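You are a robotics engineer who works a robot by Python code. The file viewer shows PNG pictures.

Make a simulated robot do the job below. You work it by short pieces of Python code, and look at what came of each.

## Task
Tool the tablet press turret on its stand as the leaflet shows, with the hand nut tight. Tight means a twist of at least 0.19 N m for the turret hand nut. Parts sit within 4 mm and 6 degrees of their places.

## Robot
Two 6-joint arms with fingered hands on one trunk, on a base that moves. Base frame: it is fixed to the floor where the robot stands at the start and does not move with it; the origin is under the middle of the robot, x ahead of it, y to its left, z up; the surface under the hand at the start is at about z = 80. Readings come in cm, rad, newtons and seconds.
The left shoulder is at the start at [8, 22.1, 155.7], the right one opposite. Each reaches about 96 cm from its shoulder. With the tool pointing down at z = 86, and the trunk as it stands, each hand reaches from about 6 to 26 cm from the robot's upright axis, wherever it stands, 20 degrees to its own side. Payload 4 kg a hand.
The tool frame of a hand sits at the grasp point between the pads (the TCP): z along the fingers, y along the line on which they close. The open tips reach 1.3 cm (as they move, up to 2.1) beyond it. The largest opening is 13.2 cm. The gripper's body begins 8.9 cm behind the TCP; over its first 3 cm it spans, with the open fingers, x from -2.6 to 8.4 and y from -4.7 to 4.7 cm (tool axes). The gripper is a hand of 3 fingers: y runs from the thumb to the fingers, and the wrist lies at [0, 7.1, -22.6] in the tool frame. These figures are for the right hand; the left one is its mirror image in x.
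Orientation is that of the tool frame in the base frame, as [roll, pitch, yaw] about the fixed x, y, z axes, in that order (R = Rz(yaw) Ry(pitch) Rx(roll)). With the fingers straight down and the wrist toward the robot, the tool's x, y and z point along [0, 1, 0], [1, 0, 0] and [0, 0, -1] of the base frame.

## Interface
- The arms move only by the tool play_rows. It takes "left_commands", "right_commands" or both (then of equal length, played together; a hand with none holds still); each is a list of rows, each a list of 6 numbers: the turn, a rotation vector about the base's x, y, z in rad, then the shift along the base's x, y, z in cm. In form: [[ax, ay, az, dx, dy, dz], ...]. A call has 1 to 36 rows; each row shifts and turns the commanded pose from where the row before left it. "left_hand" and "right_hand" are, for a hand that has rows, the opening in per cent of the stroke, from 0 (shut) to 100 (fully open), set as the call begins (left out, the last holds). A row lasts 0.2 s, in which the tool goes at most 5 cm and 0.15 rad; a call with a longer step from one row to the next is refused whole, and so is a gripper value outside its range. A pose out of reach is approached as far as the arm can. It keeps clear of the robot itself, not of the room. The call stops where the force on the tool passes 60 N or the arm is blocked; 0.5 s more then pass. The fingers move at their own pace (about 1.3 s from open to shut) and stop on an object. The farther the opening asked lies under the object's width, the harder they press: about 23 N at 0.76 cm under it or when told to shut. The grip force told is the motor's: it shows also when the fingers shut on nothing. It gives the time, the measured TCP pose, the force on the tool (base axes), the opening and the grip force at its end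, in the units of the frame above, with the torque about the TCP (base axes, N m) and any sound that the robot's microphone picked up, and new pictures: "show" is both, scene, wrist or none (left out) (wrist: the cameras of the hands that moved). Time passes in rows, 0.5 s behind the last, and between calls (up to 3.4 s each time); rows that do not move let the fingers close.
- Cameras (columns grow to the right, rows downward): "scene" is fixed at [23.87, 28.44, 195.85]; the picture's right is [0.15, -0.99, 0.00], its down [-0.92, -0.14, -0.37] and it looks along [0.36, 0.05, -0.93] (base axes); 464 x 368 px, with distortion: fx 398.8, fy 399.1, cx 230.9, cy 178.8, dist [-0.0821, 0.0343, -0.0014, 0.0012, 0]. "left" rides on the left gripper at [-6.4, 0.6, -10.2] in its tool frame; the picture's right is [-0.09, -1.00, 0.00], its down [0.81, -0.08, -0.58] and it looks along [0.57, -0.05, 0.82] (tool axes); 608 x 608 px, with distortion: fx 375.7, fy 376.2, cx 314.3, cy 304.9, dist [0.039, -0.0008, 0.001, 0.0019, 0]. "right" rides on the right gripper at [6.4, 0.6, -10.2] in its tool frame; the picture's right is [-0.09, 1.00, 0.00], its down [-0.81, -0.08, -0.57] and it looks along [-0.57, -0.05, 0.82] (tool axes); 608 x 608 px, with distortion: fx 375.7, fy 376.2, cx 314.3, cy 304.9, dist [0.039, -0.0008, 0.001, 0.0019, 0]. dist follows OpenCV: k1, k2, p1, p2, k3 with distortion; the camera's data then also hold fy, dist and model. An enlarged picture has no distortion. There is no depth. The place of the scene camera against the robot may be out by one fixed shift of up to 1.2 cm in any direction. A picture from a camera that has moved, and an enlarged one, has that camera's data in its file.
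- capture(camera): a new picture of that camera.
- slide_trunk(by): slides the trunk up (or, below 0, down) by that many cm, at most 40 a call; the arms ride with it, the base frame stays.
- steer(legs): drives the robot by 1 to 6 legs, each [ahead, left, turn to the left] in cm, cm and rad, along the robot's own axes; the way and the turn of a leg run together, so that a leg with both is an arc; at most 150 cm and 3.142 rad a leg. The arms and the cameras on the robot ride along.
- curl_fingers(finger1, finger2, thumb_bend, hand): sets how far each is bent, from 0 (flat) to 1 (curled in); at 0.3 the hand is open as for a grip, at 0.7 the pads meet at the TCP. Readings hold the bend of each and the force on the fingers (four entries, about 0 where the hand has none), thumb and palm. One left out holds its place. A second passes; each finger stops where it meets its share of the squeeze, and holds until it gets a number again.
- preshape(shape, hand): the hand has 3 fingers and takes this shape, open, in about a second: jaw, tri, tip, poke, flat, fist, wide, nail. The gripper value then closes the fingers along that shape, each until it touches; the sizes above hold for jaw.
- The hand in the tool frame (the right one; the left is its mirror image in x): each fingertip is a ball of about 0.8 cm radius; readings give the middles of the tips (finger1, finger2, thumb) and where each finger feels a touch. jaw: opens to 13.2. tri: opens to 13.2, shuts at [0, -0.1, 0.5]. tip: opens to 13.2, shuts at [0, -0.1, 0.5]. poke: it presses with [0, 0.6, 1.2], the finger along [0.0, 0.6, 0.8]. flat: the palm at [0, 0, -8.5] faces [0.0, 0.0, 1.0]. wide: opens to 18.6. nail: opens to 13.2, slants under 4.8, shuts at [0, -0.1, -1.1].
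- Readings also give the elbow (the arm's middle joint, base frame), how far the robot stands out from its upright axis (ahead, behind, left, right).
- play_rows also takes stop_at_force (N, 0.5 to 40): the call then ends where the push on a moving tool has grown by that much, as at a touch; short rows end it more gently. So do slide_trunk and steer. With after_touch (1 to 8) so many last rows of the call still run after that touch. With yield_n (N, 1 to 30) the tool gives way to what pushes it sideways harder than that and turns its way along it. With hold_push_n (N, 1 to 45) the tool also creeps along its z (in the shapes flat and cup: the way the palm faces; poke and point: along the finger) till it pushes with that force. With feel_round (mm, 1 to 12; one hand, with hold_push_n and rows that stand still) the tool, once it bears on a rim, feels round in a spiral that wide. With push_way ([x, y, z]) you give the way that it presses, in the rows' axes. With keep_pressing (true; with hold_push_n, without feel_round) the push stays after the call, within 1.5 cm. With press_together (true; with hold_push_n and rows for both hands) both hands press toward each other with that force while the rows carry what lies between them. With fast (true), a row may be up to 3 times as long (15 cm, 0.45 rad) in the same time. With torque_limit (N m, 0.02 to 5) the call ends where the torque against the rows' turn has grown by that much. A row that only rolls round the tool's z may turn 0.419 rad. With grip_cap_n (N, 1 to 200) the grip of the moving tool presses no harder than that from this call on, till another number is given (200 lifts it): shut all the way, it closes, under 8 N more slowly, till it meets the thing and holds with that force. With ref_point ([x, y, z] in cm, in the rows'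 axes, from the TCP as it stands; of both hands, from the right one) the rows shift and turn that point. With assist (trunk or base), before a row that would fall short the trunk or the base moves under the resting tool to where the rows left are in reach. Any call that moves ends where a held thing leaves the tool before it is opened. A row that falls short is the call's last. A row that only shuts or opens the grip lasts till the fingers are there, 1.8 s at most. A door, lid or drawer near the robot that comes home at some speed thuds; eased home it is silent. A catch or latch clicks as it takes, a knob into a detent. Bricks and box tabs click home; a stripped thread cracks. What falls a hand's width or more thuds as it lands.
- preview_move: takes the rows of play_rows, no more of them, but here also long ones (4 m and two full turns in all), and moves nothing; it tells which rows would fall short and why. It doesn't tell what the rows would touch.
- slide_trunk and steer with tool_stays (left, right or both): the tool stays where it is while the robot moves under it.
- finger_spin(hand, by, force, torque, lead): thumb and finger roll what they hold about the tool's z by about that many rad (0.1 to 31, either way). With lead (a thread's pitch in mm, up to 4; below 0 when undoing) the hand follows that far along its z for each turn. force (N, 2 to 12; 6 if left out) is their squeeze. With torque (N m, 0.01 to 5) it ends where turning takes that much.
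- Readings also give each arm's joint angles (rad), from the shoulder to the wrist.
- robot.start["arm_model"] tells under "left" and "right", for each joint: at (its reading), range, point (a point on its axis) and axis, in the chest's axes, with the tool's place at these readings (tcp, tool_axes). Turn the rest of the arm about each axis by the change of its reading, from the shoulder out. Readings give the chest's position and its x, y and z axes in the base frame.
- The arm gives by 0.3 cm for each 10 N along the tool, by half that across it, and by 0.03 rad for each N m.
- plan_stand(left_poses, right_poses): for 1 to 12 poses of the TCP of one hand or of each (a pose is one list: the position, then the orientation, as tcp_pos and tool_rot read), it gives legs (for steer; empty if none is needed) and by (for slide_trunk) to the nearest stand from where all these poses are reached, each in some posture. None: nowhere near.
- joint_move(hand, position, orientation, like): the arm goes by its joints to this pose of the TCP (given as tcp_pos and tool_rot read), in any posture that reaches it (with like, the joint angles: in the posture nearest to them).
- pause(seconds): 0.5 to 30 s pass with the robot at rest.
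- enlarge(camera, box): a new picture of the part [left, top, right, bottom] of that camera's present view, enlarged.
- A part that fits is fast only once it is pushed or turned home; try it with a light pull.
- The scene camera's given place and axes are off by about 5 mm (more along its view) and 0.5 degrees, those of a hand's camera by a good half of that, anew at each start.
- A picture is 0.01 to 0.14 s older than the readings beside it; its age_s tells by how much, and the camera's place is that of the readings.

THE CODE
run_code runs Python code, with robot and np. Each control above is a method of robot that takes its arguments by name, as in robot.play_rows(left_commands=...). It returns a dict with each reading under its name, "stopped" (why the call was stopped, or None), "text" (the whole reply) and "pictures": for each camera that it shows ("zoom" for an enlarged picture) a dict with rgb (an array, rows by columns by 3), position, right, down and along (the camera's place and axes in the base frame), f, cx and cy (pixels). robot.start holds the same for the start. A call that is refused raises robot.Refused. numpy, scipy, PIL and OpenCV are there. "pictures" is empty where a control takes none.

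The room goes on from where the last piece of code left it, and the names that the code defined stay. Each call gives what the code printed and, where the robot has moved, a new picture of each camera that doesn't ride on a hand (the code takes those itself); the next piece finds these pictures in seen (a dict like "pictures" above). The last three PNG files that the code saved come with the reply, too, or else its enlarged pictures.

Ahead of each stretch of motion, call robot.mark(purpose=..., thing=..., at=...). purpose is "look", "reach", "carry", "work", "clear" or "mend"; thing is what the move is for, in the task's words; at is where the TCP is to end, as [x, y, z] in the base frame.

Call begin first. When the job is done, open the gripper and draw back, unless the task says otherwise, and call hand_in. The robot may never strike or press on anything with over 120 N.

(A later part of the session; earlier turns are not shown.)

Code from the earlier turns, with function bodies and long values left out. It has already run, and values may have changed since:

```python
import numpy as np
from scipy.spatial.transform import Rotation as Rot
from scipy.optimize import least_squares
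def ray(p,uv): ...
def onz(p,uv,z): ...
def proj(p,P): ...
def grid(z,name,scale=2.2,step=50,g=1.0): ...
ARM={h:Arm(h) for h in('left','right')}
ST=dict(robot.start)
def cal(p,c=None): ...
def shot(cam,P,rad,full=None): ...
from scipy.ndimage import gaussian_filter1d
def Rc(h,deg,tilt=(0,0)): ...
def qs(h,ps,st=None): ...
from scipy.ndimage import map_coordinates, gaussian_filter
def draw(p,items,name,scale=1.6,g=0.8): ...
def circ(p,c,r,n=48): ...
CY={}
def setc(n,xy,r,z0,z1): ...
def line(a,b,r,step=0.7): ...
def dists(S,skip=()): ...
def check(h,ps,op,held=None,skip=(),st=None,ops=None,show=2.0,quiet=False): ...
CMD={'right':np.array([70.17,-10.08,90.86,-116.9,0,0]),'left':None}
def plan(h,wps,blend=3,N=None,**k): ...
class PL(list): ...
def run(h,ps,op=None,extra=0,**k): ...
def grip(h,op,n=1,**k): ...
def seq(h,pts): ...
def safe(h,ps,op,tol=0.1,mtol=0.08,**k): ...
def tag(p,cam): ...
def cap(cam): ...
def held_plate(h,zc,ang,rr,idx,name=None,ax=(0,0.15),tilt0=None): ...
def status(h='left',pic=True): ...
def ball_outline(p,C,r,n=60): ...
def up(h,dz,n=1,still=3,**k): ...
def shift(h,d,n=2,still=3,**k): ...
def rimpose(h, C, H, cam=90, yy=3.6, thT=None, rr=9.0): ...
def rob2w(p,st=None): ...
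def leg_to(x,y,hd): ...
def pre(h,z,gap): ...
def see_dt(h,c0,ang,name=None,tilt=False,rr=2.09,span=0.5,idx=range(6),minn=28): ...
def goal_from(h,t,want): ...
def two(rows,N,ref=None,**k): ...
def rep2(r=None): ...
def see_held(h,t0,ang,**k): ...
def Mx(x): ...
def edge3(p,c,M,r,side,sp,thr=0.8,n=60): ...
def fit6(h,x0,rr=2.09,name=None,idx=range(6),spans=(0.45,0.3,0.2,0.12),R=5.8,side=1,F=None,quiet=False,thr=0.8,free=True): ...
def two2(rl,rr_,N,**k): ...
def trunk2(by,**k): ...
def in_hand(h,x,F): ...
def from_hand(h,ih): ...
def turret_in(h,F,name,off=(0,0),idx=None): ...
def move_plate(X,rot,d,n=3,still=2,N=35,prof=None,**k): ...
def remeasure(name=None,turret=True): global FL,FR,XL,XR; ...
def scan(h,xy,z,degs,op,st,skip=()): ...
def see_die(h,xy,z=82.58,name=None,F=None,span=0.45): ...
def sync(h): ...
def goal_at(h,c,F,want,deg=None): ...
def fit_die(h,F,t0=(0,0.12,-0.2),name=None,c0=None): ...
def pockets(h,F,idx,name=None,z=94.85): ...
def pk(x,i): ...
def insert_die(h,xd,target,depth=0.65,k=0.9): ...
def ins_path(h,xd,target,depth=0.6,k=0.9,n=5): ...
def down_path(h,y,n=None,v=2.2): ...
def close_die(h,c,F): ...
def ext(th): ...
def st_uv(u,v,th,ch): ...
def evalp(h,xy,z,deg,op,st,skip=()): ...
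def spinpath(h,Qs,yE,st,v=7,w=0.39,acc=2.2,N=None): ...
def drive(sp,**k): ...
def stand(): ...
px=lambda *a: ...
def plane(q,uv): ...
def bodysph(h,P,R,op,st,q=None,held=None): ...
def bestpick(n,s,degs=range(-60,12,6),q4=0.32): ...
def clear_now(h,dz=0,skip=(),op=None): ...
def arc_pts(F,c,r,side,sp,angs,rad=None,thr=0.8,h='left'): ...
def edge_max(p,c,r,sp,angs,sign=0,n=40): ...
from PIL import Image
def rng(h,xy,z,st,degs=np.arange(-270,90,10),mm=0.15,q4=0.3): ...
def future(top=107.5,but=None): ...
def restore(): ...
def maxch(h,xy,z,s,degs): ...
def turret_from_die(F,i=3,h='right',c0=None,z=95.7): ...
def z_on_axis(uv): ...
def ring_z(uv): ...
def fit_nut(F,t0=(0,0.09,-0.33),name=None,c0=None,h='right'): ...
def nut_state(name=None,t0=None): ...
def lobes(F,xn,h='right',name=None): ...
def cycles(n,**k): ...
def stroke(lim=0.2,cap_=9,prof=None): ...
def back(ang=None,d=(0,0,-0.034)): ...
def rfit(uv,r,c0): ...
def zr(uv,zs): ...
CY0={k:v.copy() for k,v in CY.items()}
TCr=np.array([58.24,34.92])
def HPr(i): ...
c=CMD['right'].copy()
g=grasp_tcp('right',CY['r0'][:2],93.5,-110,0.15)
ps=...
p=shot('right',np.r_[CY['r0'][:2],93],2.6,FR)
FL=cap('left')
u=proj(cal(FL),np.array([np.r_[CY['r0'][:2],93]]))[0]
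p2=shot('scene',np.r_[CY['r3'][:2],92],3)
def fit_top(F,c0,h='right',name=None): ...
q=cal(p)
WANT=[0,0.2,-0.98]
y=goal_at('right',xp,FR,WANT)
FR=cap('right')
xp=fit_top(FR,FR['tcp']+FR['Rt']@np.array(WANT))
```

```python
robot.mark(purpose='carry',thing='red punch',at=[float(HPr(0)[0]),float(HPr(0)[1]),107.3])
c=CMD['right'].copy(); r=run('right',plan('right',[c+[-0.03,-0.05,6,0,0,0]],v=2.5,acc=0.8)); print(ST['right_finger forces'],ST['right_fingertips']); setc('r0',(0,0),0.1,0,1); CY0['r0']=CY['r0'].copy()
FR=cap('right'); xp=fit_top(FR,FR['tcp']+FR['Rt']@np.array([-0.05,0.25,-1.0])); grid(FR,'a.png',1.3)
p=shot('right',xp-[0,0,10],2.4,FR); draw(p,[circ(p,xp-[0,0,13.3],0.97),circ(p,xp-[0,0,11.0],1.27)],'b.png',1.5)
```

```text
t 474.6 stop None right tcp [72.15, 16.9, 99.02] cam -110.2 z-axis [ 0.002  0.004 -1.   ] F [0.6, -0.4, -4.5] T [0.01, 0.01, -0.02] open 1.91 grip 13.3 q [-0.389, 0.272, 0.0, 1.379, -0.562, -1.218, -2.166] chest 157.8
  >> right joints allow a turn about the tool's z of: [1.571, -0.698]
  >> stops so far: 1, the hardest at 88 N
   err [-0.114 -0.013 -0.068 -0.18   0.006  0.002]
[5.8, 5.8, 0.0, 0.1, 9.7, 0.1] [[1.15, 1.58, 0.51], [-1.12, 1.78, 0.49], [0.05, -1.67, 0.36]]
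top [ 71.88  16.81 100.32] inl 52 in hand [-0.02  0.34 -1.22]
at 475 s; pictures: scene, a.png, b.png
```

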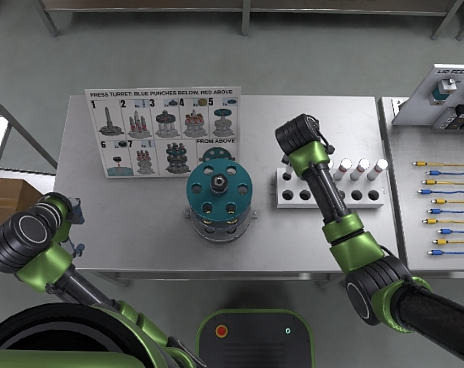

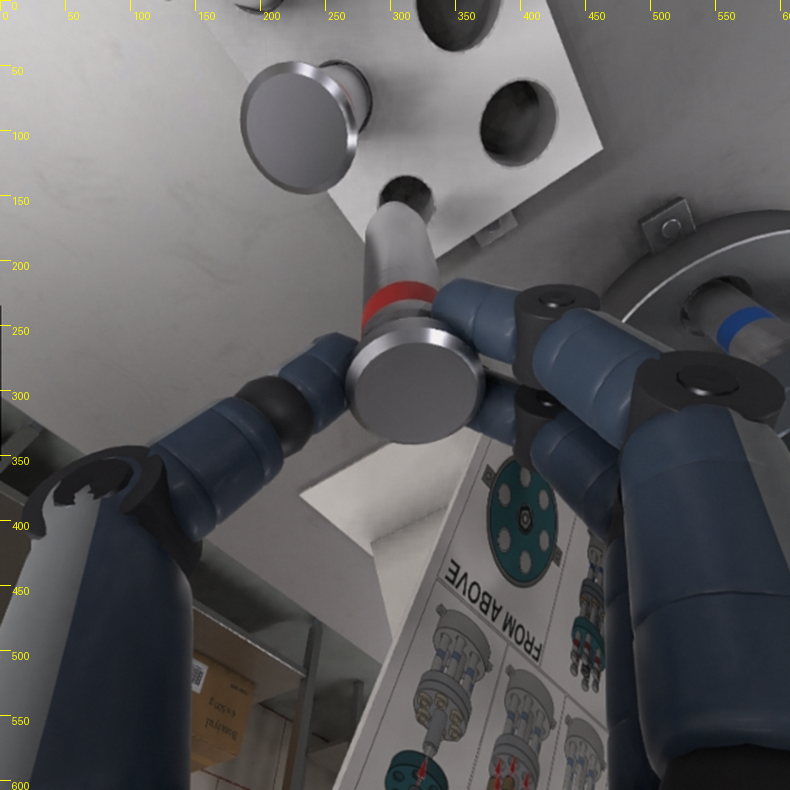

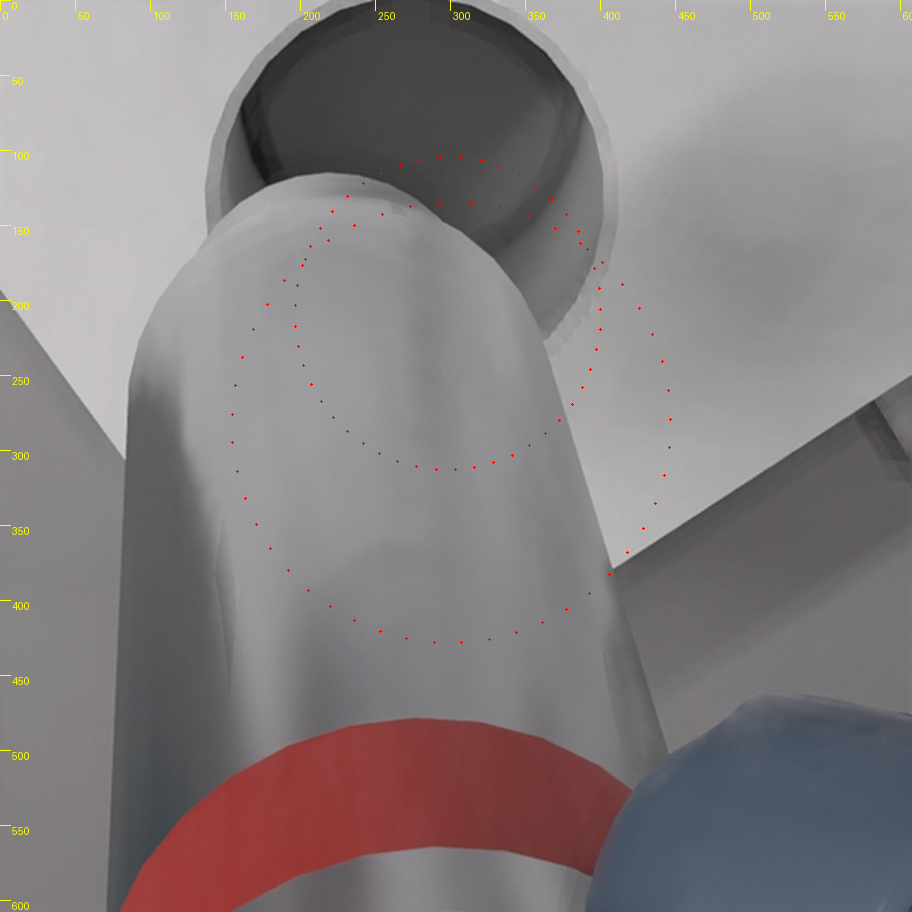

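```python
LB=11.3
def sample_edge(img,a,b,mode='max',ch=None):
    Lp=np.linalg.norm(b-a); m=max(8,int(Lp*3)); uv=np.linspace(a,b,m); H,W=img.shape[:2]
    if uv.min()<2 or uv[:,0].max()>W-3 or uv[:,1].max()>H-3: return None
    pr=np.array([map_coordinates(img[...,j],[uv[:,1],uv[:,0]],order=1) for j in range(img.shape[2])]).T
    g=gaussian_filter1d(np.linalg.norm(np.gradient(pr,axis=0),axis=1),2)/(Lp/(m-1)); i=np.argmax(g)
    return uv[i] if 0<i<m-1 and g[i]>0.8 else None
def Mp(x): return Rot.from_rotvec([x[3],x[4],0]).as_matrix()
def fit_punch(F,x0,name=None,h='right',spans=(0.35,0.2,0.1,0.06),tip=True,dmax=10.8,quiet=False):
    x=np.array(x0,float); pt=shot(h,x[:3],2.1,F); pb=shot(h,x[:3]+Mp(x)@[0,0,-min(8.0,dmax-2.5)],2.9,F); o=np.array(cal(pt)['position'])
    sm={id(p):gaussian_filter(p['rgb'].astype(float),(0.9,0.9,0)) for p in (pt,pb)}
    for sp in spans:
        M=Mp(x); oo=M.T@(o-x[:3]); a0=np.arctan2(oo[1],oo[0]); al=np.arccos(1.27/np.hypot(*oo[:2])); D=[]
        uv=edge3(pt,x[:3],M,1.348,-1,min(sp,0.2),0.8,48); D.append(('c',0,1.348,pt,uv,1.0))
        def W(d,r,a): return x[:3]+M@np.array([r*np.cos(a),r*np.sin(a),-d])
        def get(p,segs):
            q=cal(p); out=[sample_edge(sm[id(p)],*proj(q,np.array(s))) for s in segs]; return np.array([u for u in out if u is not None])
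        D.append(('c',3.51,1.275,pb,get(pb,[(W(3.51,1.275-min(sp,0.2),a),W(3.51,1.275+min(sp,0.2),a)) for a in a0+np.linspace(-0.9,0.9,14)]),1.0))
        for sg in (-1,1): D.append(('s',0,1.27,pb,get(pb,[(W(d,1.27-sp*d/10,a0+sg*al),W(d,1.27+sp*d/10,a0+sg*al)) for d in np.linspace(5,dmax,18)]),1.0))
        if tip: D.append(('c',13.25,0.97,pb,get(pb,[(W(13.25,0.97-min(sp,0.12),a),W(13.25,0.97+sp,a)) for a in a0+np.linspace(-0.6,0.6,16)]),1.0))
        D=[(k,d,r,p,uv,ray(cal(p),uv)) for k,d,r,p,uv,w in D if len(uv)>2]
        def f(x,sep=False):
            M=Mp(x); oo=M.T@(o-x[:3]); out=[]
            for k,d,r,p,uv,dr in D:
                dd=dr@M
                if k=='c': out.append(np.linalg.norm(oo[:2]-dd[:,:2]*((oo[2]+d)/dd[:,2])[:,None],axis=1)-r)
                else: out.append(np.abs(oo[0]*dd[:,1]-oo[1]*dd[:,0])/np.hypot(dd[:,0],dd[:,1])-r)
            return out if sep else np.concatenate(out)
        x=least_squares(f,x,loss='cauchy',f_scale=max(0.012,sp/8)).x
    out=f(x,True); tipw=x[:3]+Mp(x)@[0,0,-13.36]; T=lambda P:np.round(F['Rt'].T@(P-F['tcp']),2)
    if not quiet: print('top',np.round(x[:3],2),'tilt',np.round(x[3:],3),'tip',np.round(tipw,2),'| in hand',T(x[:3]),T(tipw),'inl',['%s%d/%d'%(d[0],(np.abs(e)<0.025).sum(),len(e)) for d,e in zip(D,out)])
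    if name:
        ring=lambda d,r:proj(cal(pb),np.array([x[:3]+Mp(x)@[r*np.cos(a),r*np.sin(a),-d] for a in a0+np.linspace(-1.3,1.3,14)]))
        draw(pb,[d[4][np.abs(e)<0.025] for d,e in zip(D,out) if d[3] is pb and (np.abs(e)<0.025).any()],name,1.5,g=0.9)
    return x
def guess(F,top,tip):
    a=F['tcp']+F['Rt']@np.array(top); b=F['tcp']+F['Rt']@np.array(tip); z=(a-b)/np.linalg.norm(a-b); return np.r_[a,-z[1],z[0]]
xP=fit_punch(FR,guess(FR,(-0.02,0.3,-1.15),(-0.1,-0.6,12.2)),'a.png')
xP2=fit_punch(FR,xP,tip=False)
```

```text
top [ 71.91  16.85 100.21] tilt [-0.021 -0.052] tip [72.6  16.57 86.88] | in hand [-0.08  0.33 -1.1 ] [ 0.01 -0.41 12.23] inl ['c46/46', 'c13/13', 's15/15', 's18/18', 'c16/16']
top [ 71.91  16.85 100.21] tilt [-0.021 -0.052] tip [72.6  16.58 86.88] | in hand [-0.08  0.33 -1.1 ] [ 0.   -0.41 12.23] inl ['c46/46', 'c13/13', 's16/16', 's18/18']
at 475 s; pictures: a.png
```

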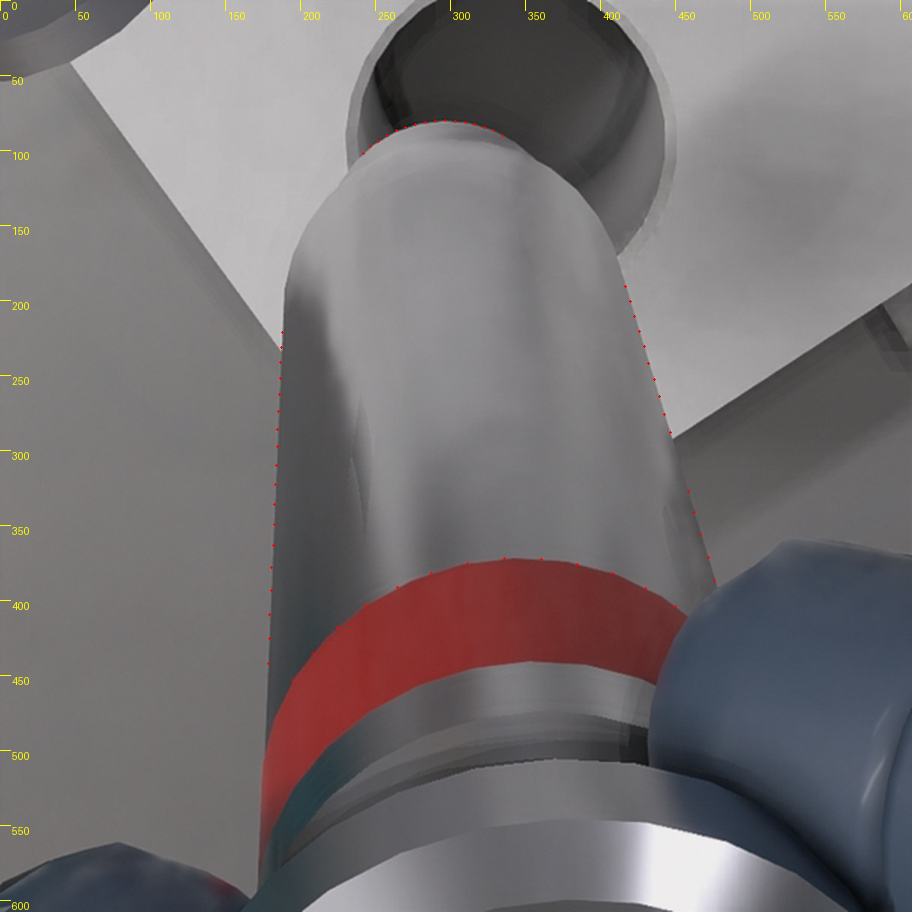

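```python
ZT=102.85
def ih_of(x,F): return F['Rt'].T@(x[:3]-F['tcp']), F['Rt'].T@(x[:3]+Mp(x)@[0,0,-13.36]-F['tcp'])
def hand_for(ih,tipw,deg):
    ax=(ih[1]-ih[0])/13.36; w=Rc('right',deg)@ax; tl=np.cross(w,[0,0,-1.])[:2]; R=Rc('right',deg,tl); return np.r_[np.array(tipw)-R@ih[1],deg,tl]
def psph(ih): return np.r_[line(ih[0]+(ih[1]-ih[0])*0.1,ih[0]+(ih[1]-ih[0])*0.8,1.27),line(ih[0]+(ih[1]-ih[0])*0.85,ih[0]+(ih[1]-ih[0])*0.93,0.97)]
def pol(r,a): return TCr+r*np.array([np.cos(np.radians(a)),np.sin(np.radians(a))])
IHP=ih_of(xP,FR); DEG={0:-90,1:-111,2:-64,3:-74,4:-89,5:-75}
yE=hand_for(IHP,np.r_[HPr(0),ZT+0.75],DEG[0]); print(yE)
wps=[hand_for(IHP,[70.8,21,99],-105),hand_for(IHP,np.r_[pol(10.5,-20),104.6],-98),hand_for(IHP,np.r_[pol(7.0,40),104.6],-92),hand_for(IHP,np.r_[pol(6.0,85),104.4],DEG[0]),yE]
ps=plan('right',wps,blend=3.5,v=4.0,acc=0.8); check('right',ps,2.0,held=psph(IHP),show=3); print(np.round(ps.Y[:,:4],1))
```

```text
[ 57.67   40.591 115.838 -90.      0.007   0.056]
right rows 17 joint margin 0.35 at 17.0 elbow min 1.38 max joint step 0.08 near: {'tealT': (0.72, 17.0), 'nutT': (2.27, 15.3), 'r1': (2.42, 0.0), 'tealTh': (2.43, 16.3), 'rack': (2.62, 0.0)}
[[  72.3   16.9   99.1 -110. ]
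 [  72.2   17.1   99.6 -109.8]
 [  72.1   17.5  100.8 -109.3]
 [  71.9   18.1  102.7 -108.5]
 [  71.6   19.   105.4 -107.4]
 [  71.3   20.   108.4 -106.1]
 [  71.    21.1  110.7 -105. ]
 [  70.5   22.9  112.3 -103.6]
 [  69.8   25.7  113.8 -101.8]
 [  69.    28.8  115.5  -99.6]
 [  68.1   31.5  116.6  -97.8]
 [  66.7   34.2  116.8  -95.8]
 [  65.1   37.1  116.8  -93.7]
 [  63.5   39.   116.8  -92.2]
 [  61.3   40.1  116.7  -91. ]
 [  59.4   40.5  116.4  -90.3]
 [  58.2   40.6  116.   -90.1]
 [  57.7   40.6  115.8  -90. ]]
at 475 s; pictures: none, as the robot has not moved
```

```python
safe('right',ps,2.0,held=psph(IHP)); r=run('right',ps)
def over_hole(i,ih,name='a.png',idx=range(6),**k):
    F=cap('right'); x=fit_punch(F,guess(F,*ih),**k); xt,_=fit6('right',np.r_[TCr,ZT,38.3,0,0],rr=1.513,F=F,spans=(0.45,0.3,0.2,0.12,0.1),name=name,idx=idx,free=False)
    hole=xt[:3]+Mx(xt)@(5.8*np.array([np.cos(np.radians(60-60*i)),np.sin(np.radians(60-60*i)),0])); tipw=x[:3]+Mp(x)@[0,0,-13.36]
    print('hole',np.round(hole,2),'tip->hole',np.round(hole-tipw,2),'top->hole',np.round((hole-x[:3])[:2],2)); return F,x,hole
FR,xP,hole=over_hole(0,IHP); IHP=ih_of(xP,FR)
```

```text
right rows 17 joint margin 0.35 at 17.0 elbow min 1.38 max joint step 0.08 near: {'tealT': (0.72, 17.0)}
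t 478.5 stop None right tcp [57.72, 40.61, 115.87] cam -90.4 z-axis [-0.057  0.007 -0.998] F [-0.3, 0.7, -5.2] T [0.01, -0.01, -0.02] open 1.88 grip 13.4 q [-0.876, 0.503, 0.0, 1.538, -0.538, -1.653, -2.257] chest 157.87
  >> right joints allow a turn about the tool's z of: [0.698, -0.698]
  >> stops so far: 1, the hardest at 88 N
   err [ 0.05   0.019  0.032 -0.344  0.001  0.001]
top [ 57.47  40.62 117.21] tilt [0.02  0.013] tip [ 57.29  40.89 103.85] | in hand [-0.07  0.27 -1.12] [-0.19 -0.32 12.22] inl ['c41/44', 'c12/12', 's16/16', 's18/18', 'c13/15']
right centre [ 58.27  35.07 103.01] ang 38.25 tilt [0. 0.] r 1.514 inl [60, 39, 58, 39] | in hand [ 5.63 -1.37 12.94] [-0.01   0.058]
hole [ 57.44  40.81 103.01] tip->hole [ 0.15 -0.07 -0.84] top->hole [-0.03  0.19]
at 478 s; pictures: scene, a.png
```

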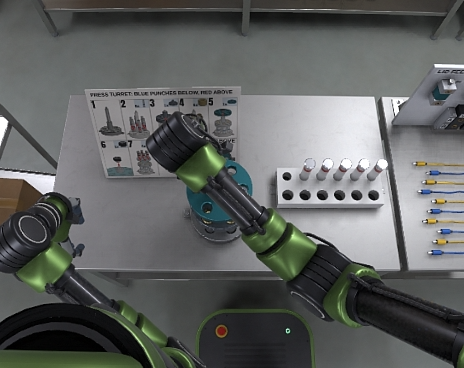

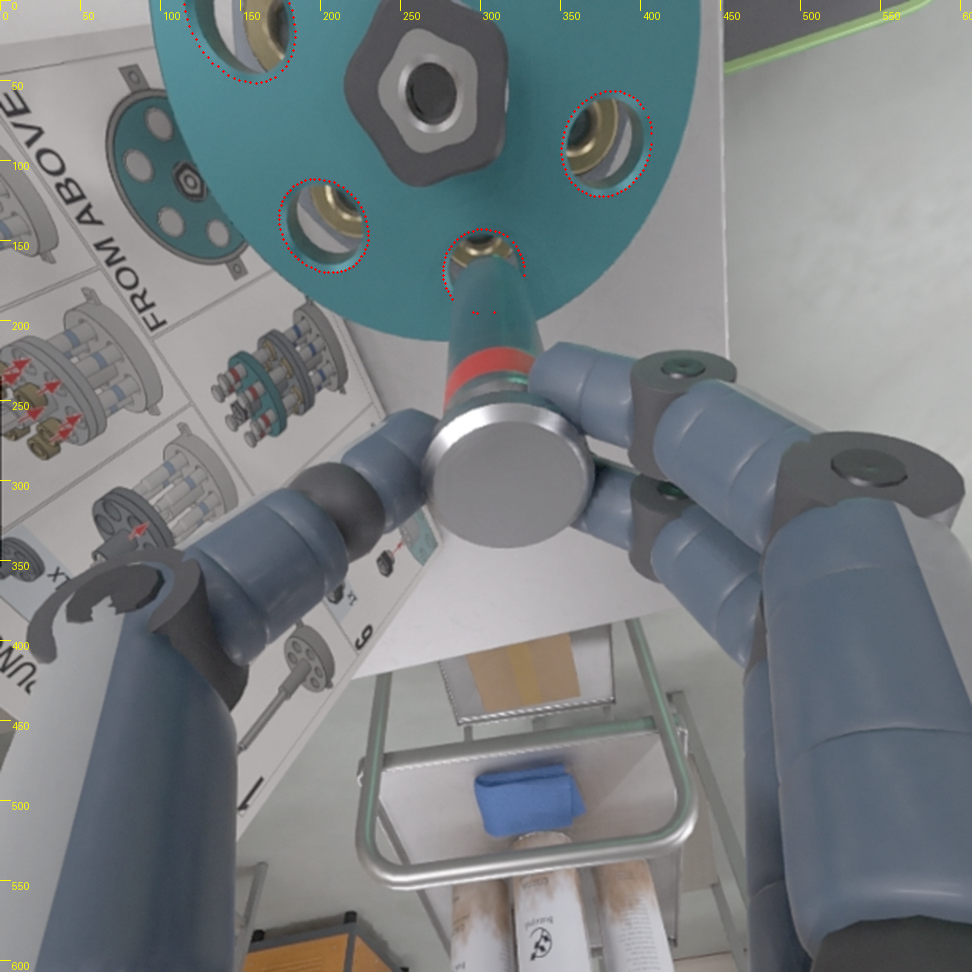

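```python
def pstate(F,deg):
    t=Rot.from_matrix(F['Rt']@Rc('right',deg).T).as_rotvec(); deg+=np.degrees(t[2]); t=Rot.from_matrix(F['Rt']@Rc('right',deg).T).as_rotvec(); return np.r_[F['tcp'],deg,t[:2]]
def punch_down(F,x,hole,tipz_end):
    ih=ih_of(x,F); c=CMD['right'].copy(); s=pstate(F,c[3]); tipw=x[:3]+Mp(x)@[0,0,-13.36]
    y=c+(hand_for(ih,np.r_[hole[:2],tipw[2]],s[3])-s); tot=tipw[2]-(hole[2]+tipz_end)
    ds=list(np.arange(0.5,tot-0.6,0.5))+list(np.linspace(tot-0.6,tot,3)); ds=[0.15]+ds
    pts=[c+(y-c)*0.7-[0,0,ds[0],0,0,0]]+[y-[0,0,d,0,0,0] for d in ds[1:]]; print('corr',np.round(y-c,3),'down',round(tot,2)); return seq('right',pts)
ps=punch_down(FR,xP,hole,-9.0); check('right',ps,2.0,show=3)
r=run('right',ps,stop_at_force=4)
FR=cap('right'); xp=fit_top(FR,FR['tcp']+FR['Rt']@IHP[0]); xt,_=fit6('right',np.r_[TCr,ZT,38.3,0,0],rr=1.513,F=FR,spans=(0.45,0.3,0.2,0.12,0.1),name='a.png',free=False); print('top over teal',xp[2]-xt[2])
```

```text
corr [-0.012  0.17   0.008  0.    -0.02  -0.013] down 9.84
right rows 22 joint margin 0.35 at 0.0 elbow min 1.33 max joint step 0.02 near: {'tealT': (1.81, 22.0), 'nutT': (2.24, 16.3), 'tealTh': (2.24, 22.0)}
t 483.2 stop stopped in row 21 (right hand): the force on the tool changed by as much as was asked; the commanded pose now lies on the row's line, as far along as the tool got right tcp [57.75, 40.83, 106.98] cam -90.3 z-axis [-0.048 -0.008 -0.999] F [0.0, -0.2, -2.0] T [-0.04, -0.03, 0.0] open 1.9 grip 12.6 q [-0.885, 0.456, 0.0, 1.346, -0.56, -1.459, -2.135] chest 157.86
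  >> right joints allow a turn about the tool's z of: [1.047, -0.698]
  >> stops so far: 1, the hardest at 88 N
  >> stopped in row 21 (right hand): the force on the tool changed by as much as was asked; the commanded pose now lies on the row's line, as far along as the tool got
top [ 57.43  40.8  108.12] inl 66 in hand [-0.09  0.26 -1.13]
right centre [ 58.25  34.97 102.85] ang 38.2 tilt [ 0. -0.] r 1.514 inl [58, 31, 59, 29] | in hand [ 5.7  -0.84  4.14] [0.008 0.045]
top over teal 5.272017263087477
at 483 s; pictures: scene, a.png
```

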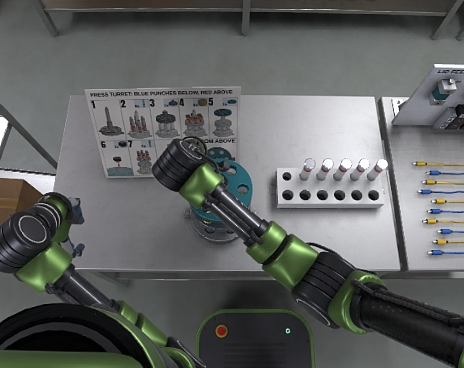

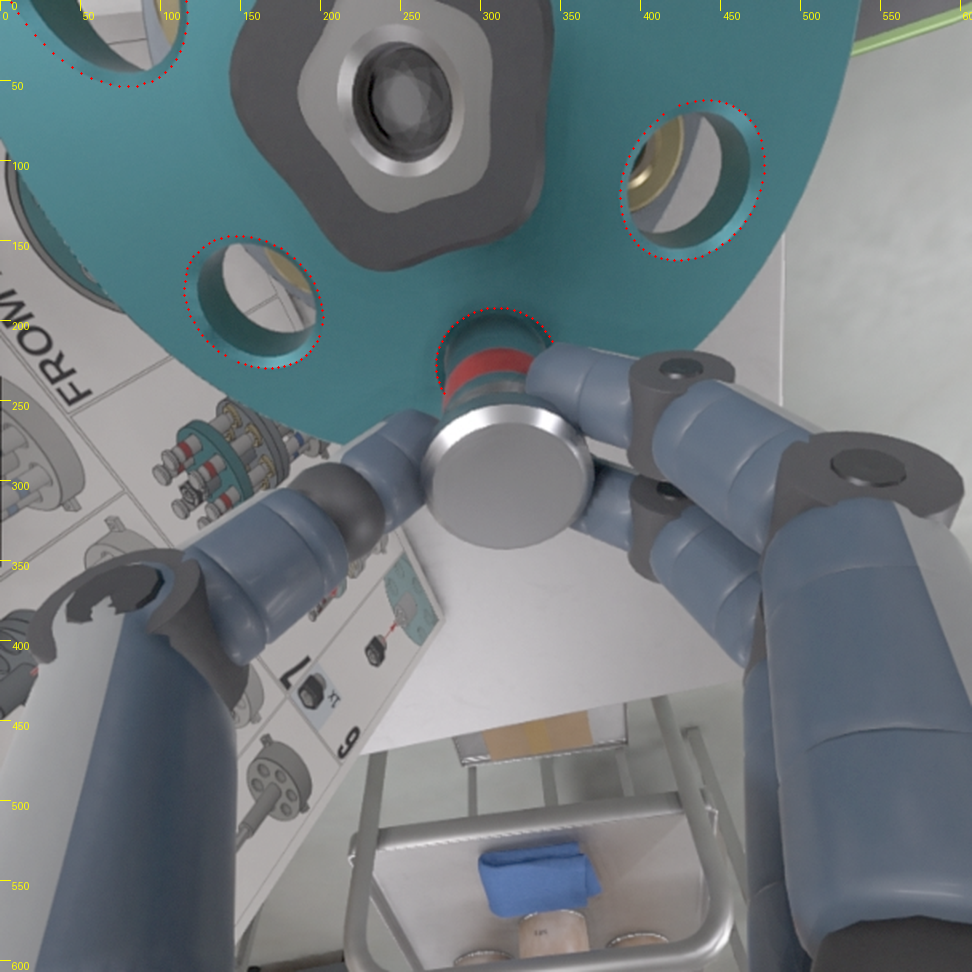

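```python
robot.mark(purpose='clear',thing='red punch',at=[float(v) for v in CMD['right'][:3]])
r=grip('right',3.9)
FR=cap('right'); xp=fit_top(FR,xp); xt,_=fit6('right',xt,rr=1.513,F=FR,spans=(0.3,0.2,0.12,0.1),free=False,quiet=True); print('top over teal',xp[2]-xt[2])
FL=cap('left'); u=proj(cal(FL),np.array([np.r_[HPr(0),96.5]]))[0]; print(u)
p=tag(robot.enlarge(camera='left',box=[int(u[0]-70),int(u[1]-70),int(u[0]+70),int(u[1]+70)])['pictures']['zoom'],'left'); Image.fromarray((255*(p['rgb']/255.)**0.7).astype(np.uint8)).rotate(180).resize((900,900),Image.LANCZOS).save('a.png')
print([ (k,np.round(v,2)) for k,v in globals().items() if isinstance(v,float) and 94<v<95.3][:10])
```

```text
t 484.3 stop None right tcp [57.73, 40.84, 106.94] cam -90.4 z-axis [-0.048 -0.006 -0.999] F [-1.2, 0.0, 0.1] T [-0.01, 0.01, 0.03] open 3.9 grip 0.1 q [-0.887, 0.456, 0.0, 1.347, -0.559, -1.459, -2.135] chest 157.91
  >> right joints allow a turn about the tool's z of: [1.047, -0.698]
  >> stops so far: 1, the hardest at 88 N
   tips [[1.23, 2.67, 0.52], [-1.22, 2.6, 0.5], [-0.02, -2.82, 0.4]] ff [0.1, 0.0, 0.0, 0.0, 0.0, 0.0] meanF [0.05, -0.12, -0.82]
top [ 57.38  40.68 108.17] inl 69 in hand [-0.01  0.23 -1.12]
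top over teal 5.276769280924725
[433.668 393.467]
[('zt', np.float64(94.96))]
at 484 s; pictures: scene, a.png
```

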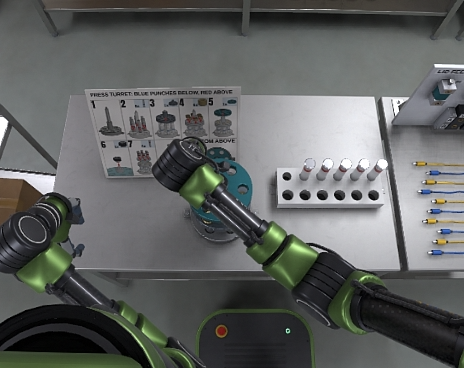

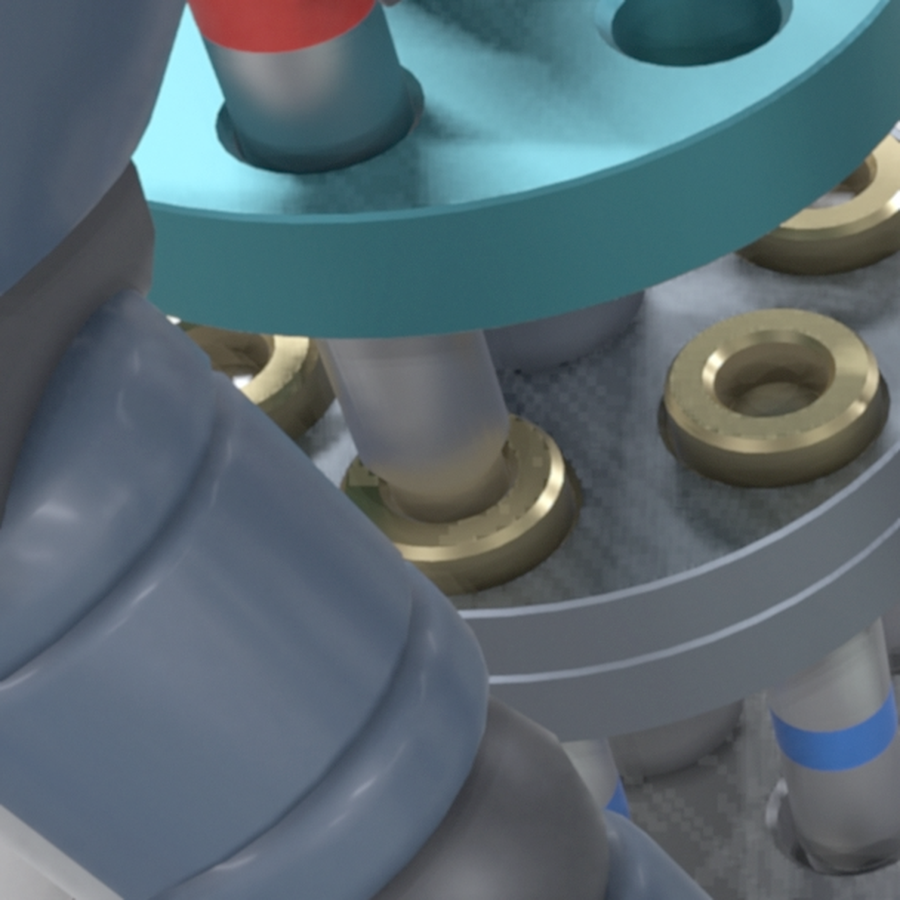

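```python
def put(j): setc('R%d'%j,HPr(j),1.585,107.4,107.95); setc('Rt%d'%j,HPr(j),1.35,96,108.13)
put(0); CY0={k:v.copy() for k,v in CY.items()}
IH0=(np.array([-0.07,0.29,-1.12]),np.array([-0.1,-0.35,12.22])); st=stand()
import itertools
res={}
for i in range(1,6):
    for nb in ((),((i-1)%6,),((i+1)%6,),((i-1)%6,(i+1)%6)):
        restore(); CY.pop('R0'); CY.pop('Rt0')
        for j in nb: put(j)
        best=[]
        for deg in range(-135,-54,3):
            y=hand_for(IH0,np.r_[HPr(i),94.76],deg); R=Rc('right',deg,y[4:6]); q_=qs('right',[(y[:3],R)],st)[0]
            if np.isnan(q_[0]) or ARM['right'].margin(q_)<0.17: continue
            S=np.r_[bodysph('right',y[:3],R,1.9,st),bodysph('right',y[:3],R,3.4,st)]
            def cl(dz): S2=S.copy(); S2[:,2]+=dz; return min(dists(S2).values())
            best.append((round(float(cl(0)),2),round(float(cl(0.5)),2),deg))
        b=max(best,key=lambda t:min(t[0],1)+min(t[1],1)); res[i,nb]=b; print('h%d'%i,nb,b,end=' | ')
    print()
restore()
```

```text
h1 () (1.61, 1.61, -135) | h1 (0,) (-0.05, 0.23, -111) | h1 (2,) (1.14, 1.18, -132) | h1 (0, 2) (-0.05, 0.23, -111) | 
h2 () (0.34, 0.49, -63) | h2 (1,) (0.34, 0.49, -63) | h2 (3,) (-0.36, 0.02, -63) | h2 (1, 3) (-0.36, 0.02, -63) | 
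h3 () (1.14, 1.2, -108) | h3 (2,) (1.14, 1.2, -108) | h3 (4,) (0.76, 0.89, -63) | h3 (2, 4) (0.09, 0.19, -75) | 
h4 () (2.59, 2.59, -120) | h4 (3,) (0.27, 0.35, -84) | h4 (5,) (1.11, 1.19, -117) | h4 (3, 5) (0.27, 0.35, -84) | 
h5 () (1.0, 1.05, -66) | h5 (4,) (1.0, 1.05, -66) | h5 (0,) (0.12, 0.25, -78) | h5 (4, 0) (0.12, 0.25, -78) |
at 484 s; pictures: none, as the robot has not moved
```

```python
DEG={5:-78,1:-111,2:-64,3:-105,4:-84}; PICK={1:-110,2:-111,3:-112,4:-113,5:-115}; OFF=np.array([0.1,0.25])
def reach(n,lift=True,op=4.9):
    c=CMD['right'].copy(); top=np.r_[CY['r%d'%n][:2]+OFF,94.08]; g=hand_for(IH0,top-[0,0,13.36],PICK[n]); g[2]+=0.1
    mid=0.35*c+0.65*g; mid[2]=108; first=0.88*c+0.12*g; first[2]=111.8
    wps=([[c[0],c[1],112,c[3],*c[4:6]]] if lift else [])+[first,mid,np.r_[g[:2],98,g[3:]],g]
    ps=plan('right',wps,blend=2.5,v=4.5,acc=1.1,vf=lambda x:1.7 if x[2]<96.3 else 4.5); safe('right',ps,op,show=1.5)
    robot.mark(purpose='reach',thing='red punch',at=[float(v) for v in g[:3]])
    r=run('right',ps,op); F=cap('right'); x=fit_top(F,top); return F,x
def close_on(F,x):
    c=CMD['right'].copy(); s=pstate(F,c[3]); y=c+(hand_for(IH0,x-[0,0,13.36],s[3])-s); y[2]+=0.05; print('corr',np.round(y-c,3)); assert np.abs(y-c)[:3].max()<0.8
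    r=run('right',seq('right',[y,y,y,y]),0.8,grip_cap_n=13); print(ST['right_finger forces'],ST['right_fingertips'])
    F=cap('right'); x=fit_top(F,F['tcp']+F['Rt']@IH0[0]); return F,x
FR,xp=reach(1); grid(FR,'a.png',1.2)
```

```text
right rows 18 joint margin 0.42 at 5.0 elbow min 1.22 max joint step 0.08 near: {'R0': (0.69, 1.3), 'r1': (0.77, 18.0), 'Rt0': (0.93, 1.3), 'nutT': (1.47, 7.0)}
t 488.3 stop None right tcp [72.93, 11.38, 92.93] cam -110.0 z-axis [-0.047  0.009 -0.999] F [0.8, 0.1, -0.5] T [-0.02, 0.0, -0.01] open 4.8 grip 0.1 q [-0.269, 0.269, 0.0, 1.215, -0.513, -1.049, -2.213] chest 158.03
  >> right joints allow a turn about the tool's z of: [1.745, -0.524]
  >> stops so far: 1, the hardest at 88 N
   err [-0.184 -0.249 -0.113  0.038 -0.006  0.002]
top [72.86 11.63 93.92] inl 68 in hand [-0.2   0.21 -1.02]
at 488 s; pictures: scene, a.png
```

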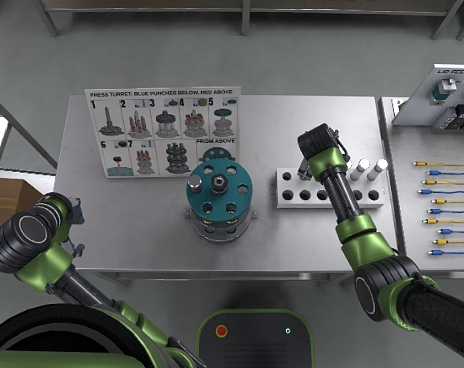

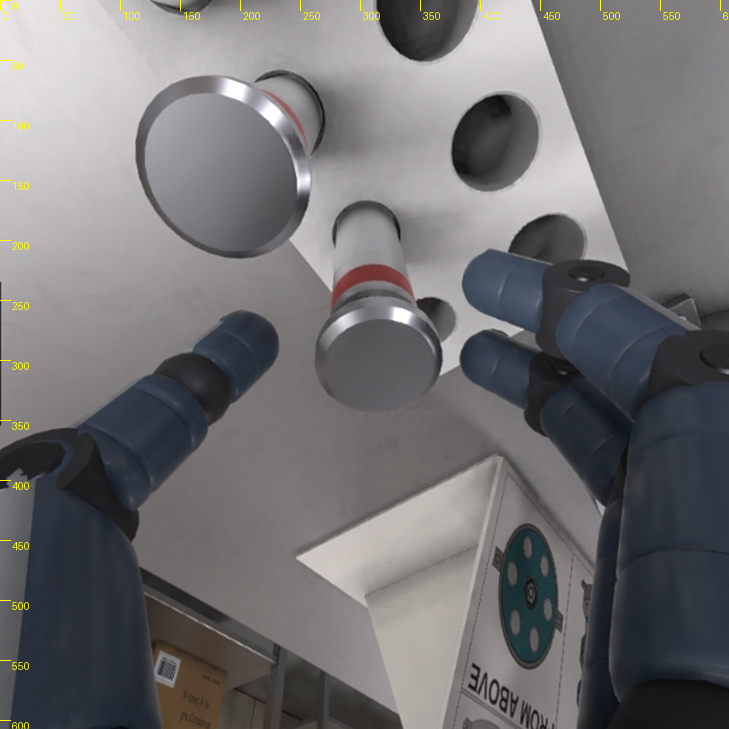

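```python
FR,xp=close_on(FR,xp); t=FR['Rt'].T@(xp-FR['tcp']); assert 1.6<ST['right_opening']<2.2 and ST['right_grip_force']>6 and -1.3<t[2]<-0.9
def carry(n,i,via,ih=IH0):
    setc('r%d'%n,(0,0),0.1,0,1); c=CMD['right'].copy(); yE=hand_for(ih,np.r_[HPr(i),ZT+0.75],DEG[i])
    wps=[c+[0,0,8,0,0,0]]; pts=[np.r_[p_] for p_ in via]; m=len(pts)
    for k,p_ in enumerate(pts): wps.append(hand_for(ih,p_,c[3]+(DEG[i]-c[3])*min(1,(k+1)/(m+0.3))))
    ps=plan('right',wps+[yE],blend=3.0,v=4.0,acc=0.8); 
    check('right',PL(ps[3:]),2.0,held=psph(ih),show=2.5); return ps
ps=carry(1,5,[(68,17.5,101.5),np.r_[pol(10.5,-70),104.7],np.r_[pol(6.8,-135),104.7],np.r_[pol(6.0,175),104.4]]); print(np.round(ps.Y[:,:4],1))
```

```text
corr [ 0.119  0.102 -0.06   0.     0.006 -0.001]
t 490.0 stop None right tcp [73.07, 11.49, 92.92] cam -110.0 z-axis [-0.047  0.009 -0.999] F [-0.6, 0.8, -0.4] T [0.0, 0.03, -0.01] open 1.9 grip 12.9 q [-0.269, 0.271, 0.0, 1.21, -0.515, -1.045, -2.21] chest 158.02
  >> right joints allow a turn about the tool's z of: [1.745, -0.524]
  >> stops so far: 1, the hardest at 88 N
   err [-0.162 -0.242 -0.063  0.038 -0.011  0.002]
[5.3, 6.2, 0.1, 0.0, 10.5, 0.0] [[1.23, 1.66, 0.51], [-1.2, 1.61, 0.5], [0.02, -1.58, 0.24]]
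top [72.86 11.59 94.01] inl 67 in hand [-0.1   0.32 -1.13]
right rows 17 joint margin 0.25 at 12.0 elbow min 1.35 max joint step 0.1 near: {'rack': (0.47, 0.0), 'tealT': (0.71, 17.0), 'nutT': (2.22, 14.7), 'tealTh': (2.45, 15.7)}
[[  73.2   11.7   93.  -110. ]
 [  73.2   11.7   93.5 -110. ]
 [  73.2   11.7   94.8 -110. ]
 [  73.2   11.7   96.9 -110. ]
 [  73.2   11.8   99.7 -109.9]
 [  72.7   12.4  102.3 -109.1]
 [  71.5   13.6  105.3 -107.5]
 [  70.2   15.1  108.6 -105.6]
 [  69.1   16.4  111.4 -103.9]
 [  68.1   17.5  113.3 -102.5]
 [  66.7   19.2  114.5 -100.7]
 [  64.8   21.6  115.5  -98.4]
 [  62.7   24.1  116.5  -95.9]
 [  60.4   25.9  116.9  -93.7]
 [  57.5   27.7  116.9  -91.1]
 [  55.1   29.3  116.9  -88.8]
 [  53.7   30.9  116.9  -86.5]
 [  53.    33.3  116.7  -83.2]
 [  52.8   35.3  116.4  -80.4]
 [  53.    36.6  116.   -78.7]
 [  53.1   37.   115.8  -78. ]]
at 490 s; pictures: scene, 1368_zoom.png
```

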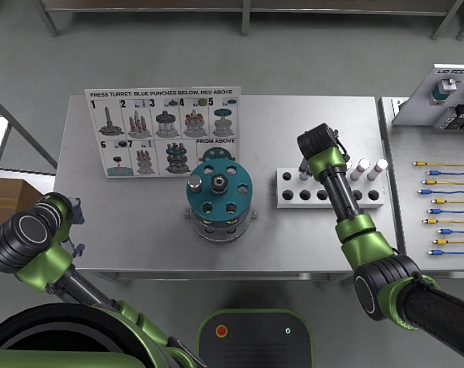

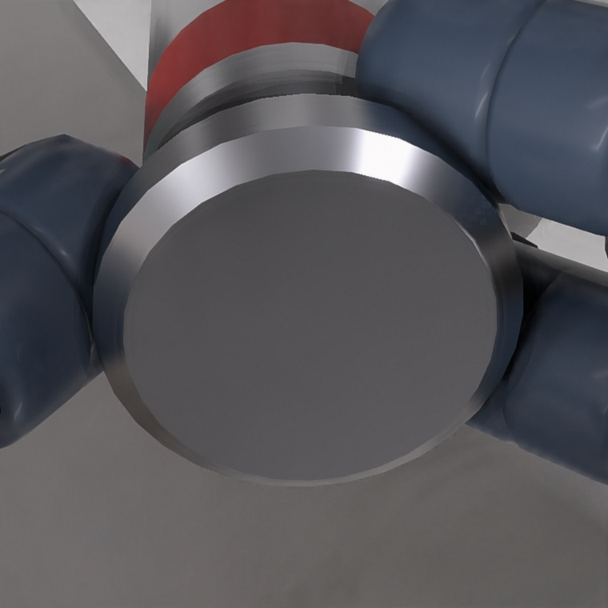

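```python
robot.mark(purpose='carry',thing='red punch',at=[float(HPr(5)[0]),float(HPr(5)[1]),107.3])
r=run('right',ps)
FR,xP,hole=over_hole(5,IH0); IHP=ih_of(xP,FR)
```

```text
t 494.6 stop None right tcp [53.08, 36.91, 115.84] cam -78.2 z-axis [-0.043 -0.015 -0.999] F [-0.2, -0.4, -5.5] T [0.03, 0.01, 0.06] open 1.87 grip 12.5 q [-0.915, 0.346, 0.0, 1.784, -0.483, -1.656, -2.445] chest 157.8
  >> right joints allow a turn about the tool's z of: [0.698, -0.524]
  >> stops so far: 1, the hardest at 88 N
   err [-0.017 -0.133  0.017 -0.159 -0.003 -0.003]
top [ 52.78  36.86 116.99] tilt [-0.011 -0.012] tip [ 52.94  36.71 103.64] | in hand [-0.13  0.3  -1.12] [-0.04 -0.45 12.22] inl ['c38/46', 'c13/13', 's17/17', 's17/17', 'c16/16']
right centre [ 58.35  34.87 102.85] ang 38.18 tilt [0. 0.] r 1.514 inl [59, 41, 38, 59, 24, 59] | in hand [ 2.88 -5.39 12.8 ] [0.006 0.046]
hole [ 52.96  37.03 102.85] tip->hole [ 0.02  0.31 -0.79] top->hole [0.19 0.17]
at 495 s; pictures: scene, a.png
```

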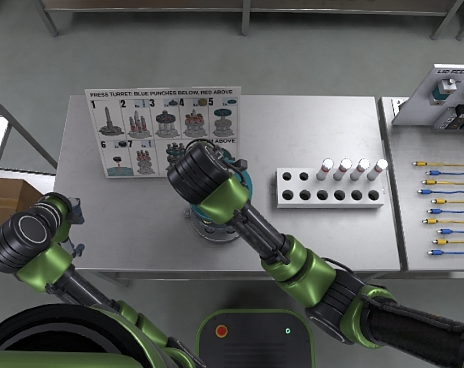

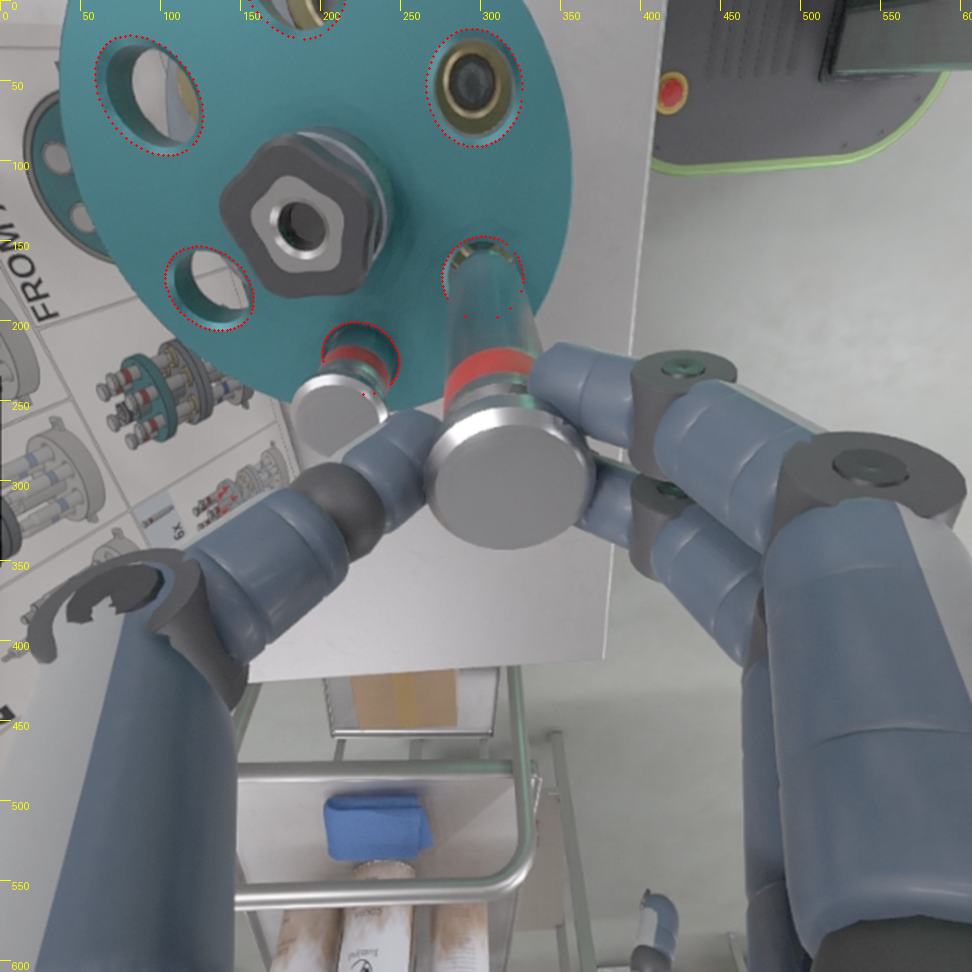

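```python
def seat_check(i,t0,name='a.png'):
    F=cap('right'); xp=fit_top(F,F['tcp']+F['Rt']@t0 if t0 is not None else np.r_[HPr(i),108.12]); xt,_=fit6('right',np.r_[TCr,ZT,38.3,0,0],rr=1.513,F=F,spans=(0.4,0.3,0.2,0.12,0.1),name=name,free=False,quiet=True); print('top over teal',round(xp[2]-xt[2],2),'teal',np.round(xt,2)); return F,xp,xp[2]-xt[2]
ps=punch_down(FR,xP,hole,-7.88); check('right',ps,2.0,show=1.5)
r=run('right',ps,stop_at_force=4); print(ST['right_finger forces'])
FR,xp,hgt=seat_check(5,IHP[0])
```

```text
corr [ 0.174  0.18  -0.002  0.     0.011  0.012] down 8.67
right rows 20 joint margin 0.34 at 0.0 elbow min 1.63 max joint step 0.01 near: {'R0': (0.3, 20.0), 'nutT': (0.32, 20.0), 'Rt0': (0.45, 20.0), 'tealTh': (1.47, 20.0)}
t 499.7 stop None right tcp [53.2, 37.1, 107.23] cam -78.2 z-axis [-0.053 -0.007 -0.999] F [0.2, 0.0, -4.7] T [-0.01, -0.05, 0.01] open 1.77 grip 12.9 q [-0.906, 0.276, 0.0, 1.621, -0.471, -1.449, -2.34] chest 157.8
  >> right joints allow a turn about the tool's z of: [1.047, -0.524]
  >> stops so far: 1, the hardest at 88 N
   err [-0.07  -0.123  0.079 -0.203 -0.006 -0.005]
[5.4, 7.6, 0.0, 0.0, 10.7, 0.1]
top [ 52.93  37.01 108.39] inl 54 in hand [-0.1   0.25 -1.15]
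top over teal 5.52 teal [ 58.22  34.94 102.87  38.24   0.     0.     1.51]
at 500 s; pictures: scene, a.png
```

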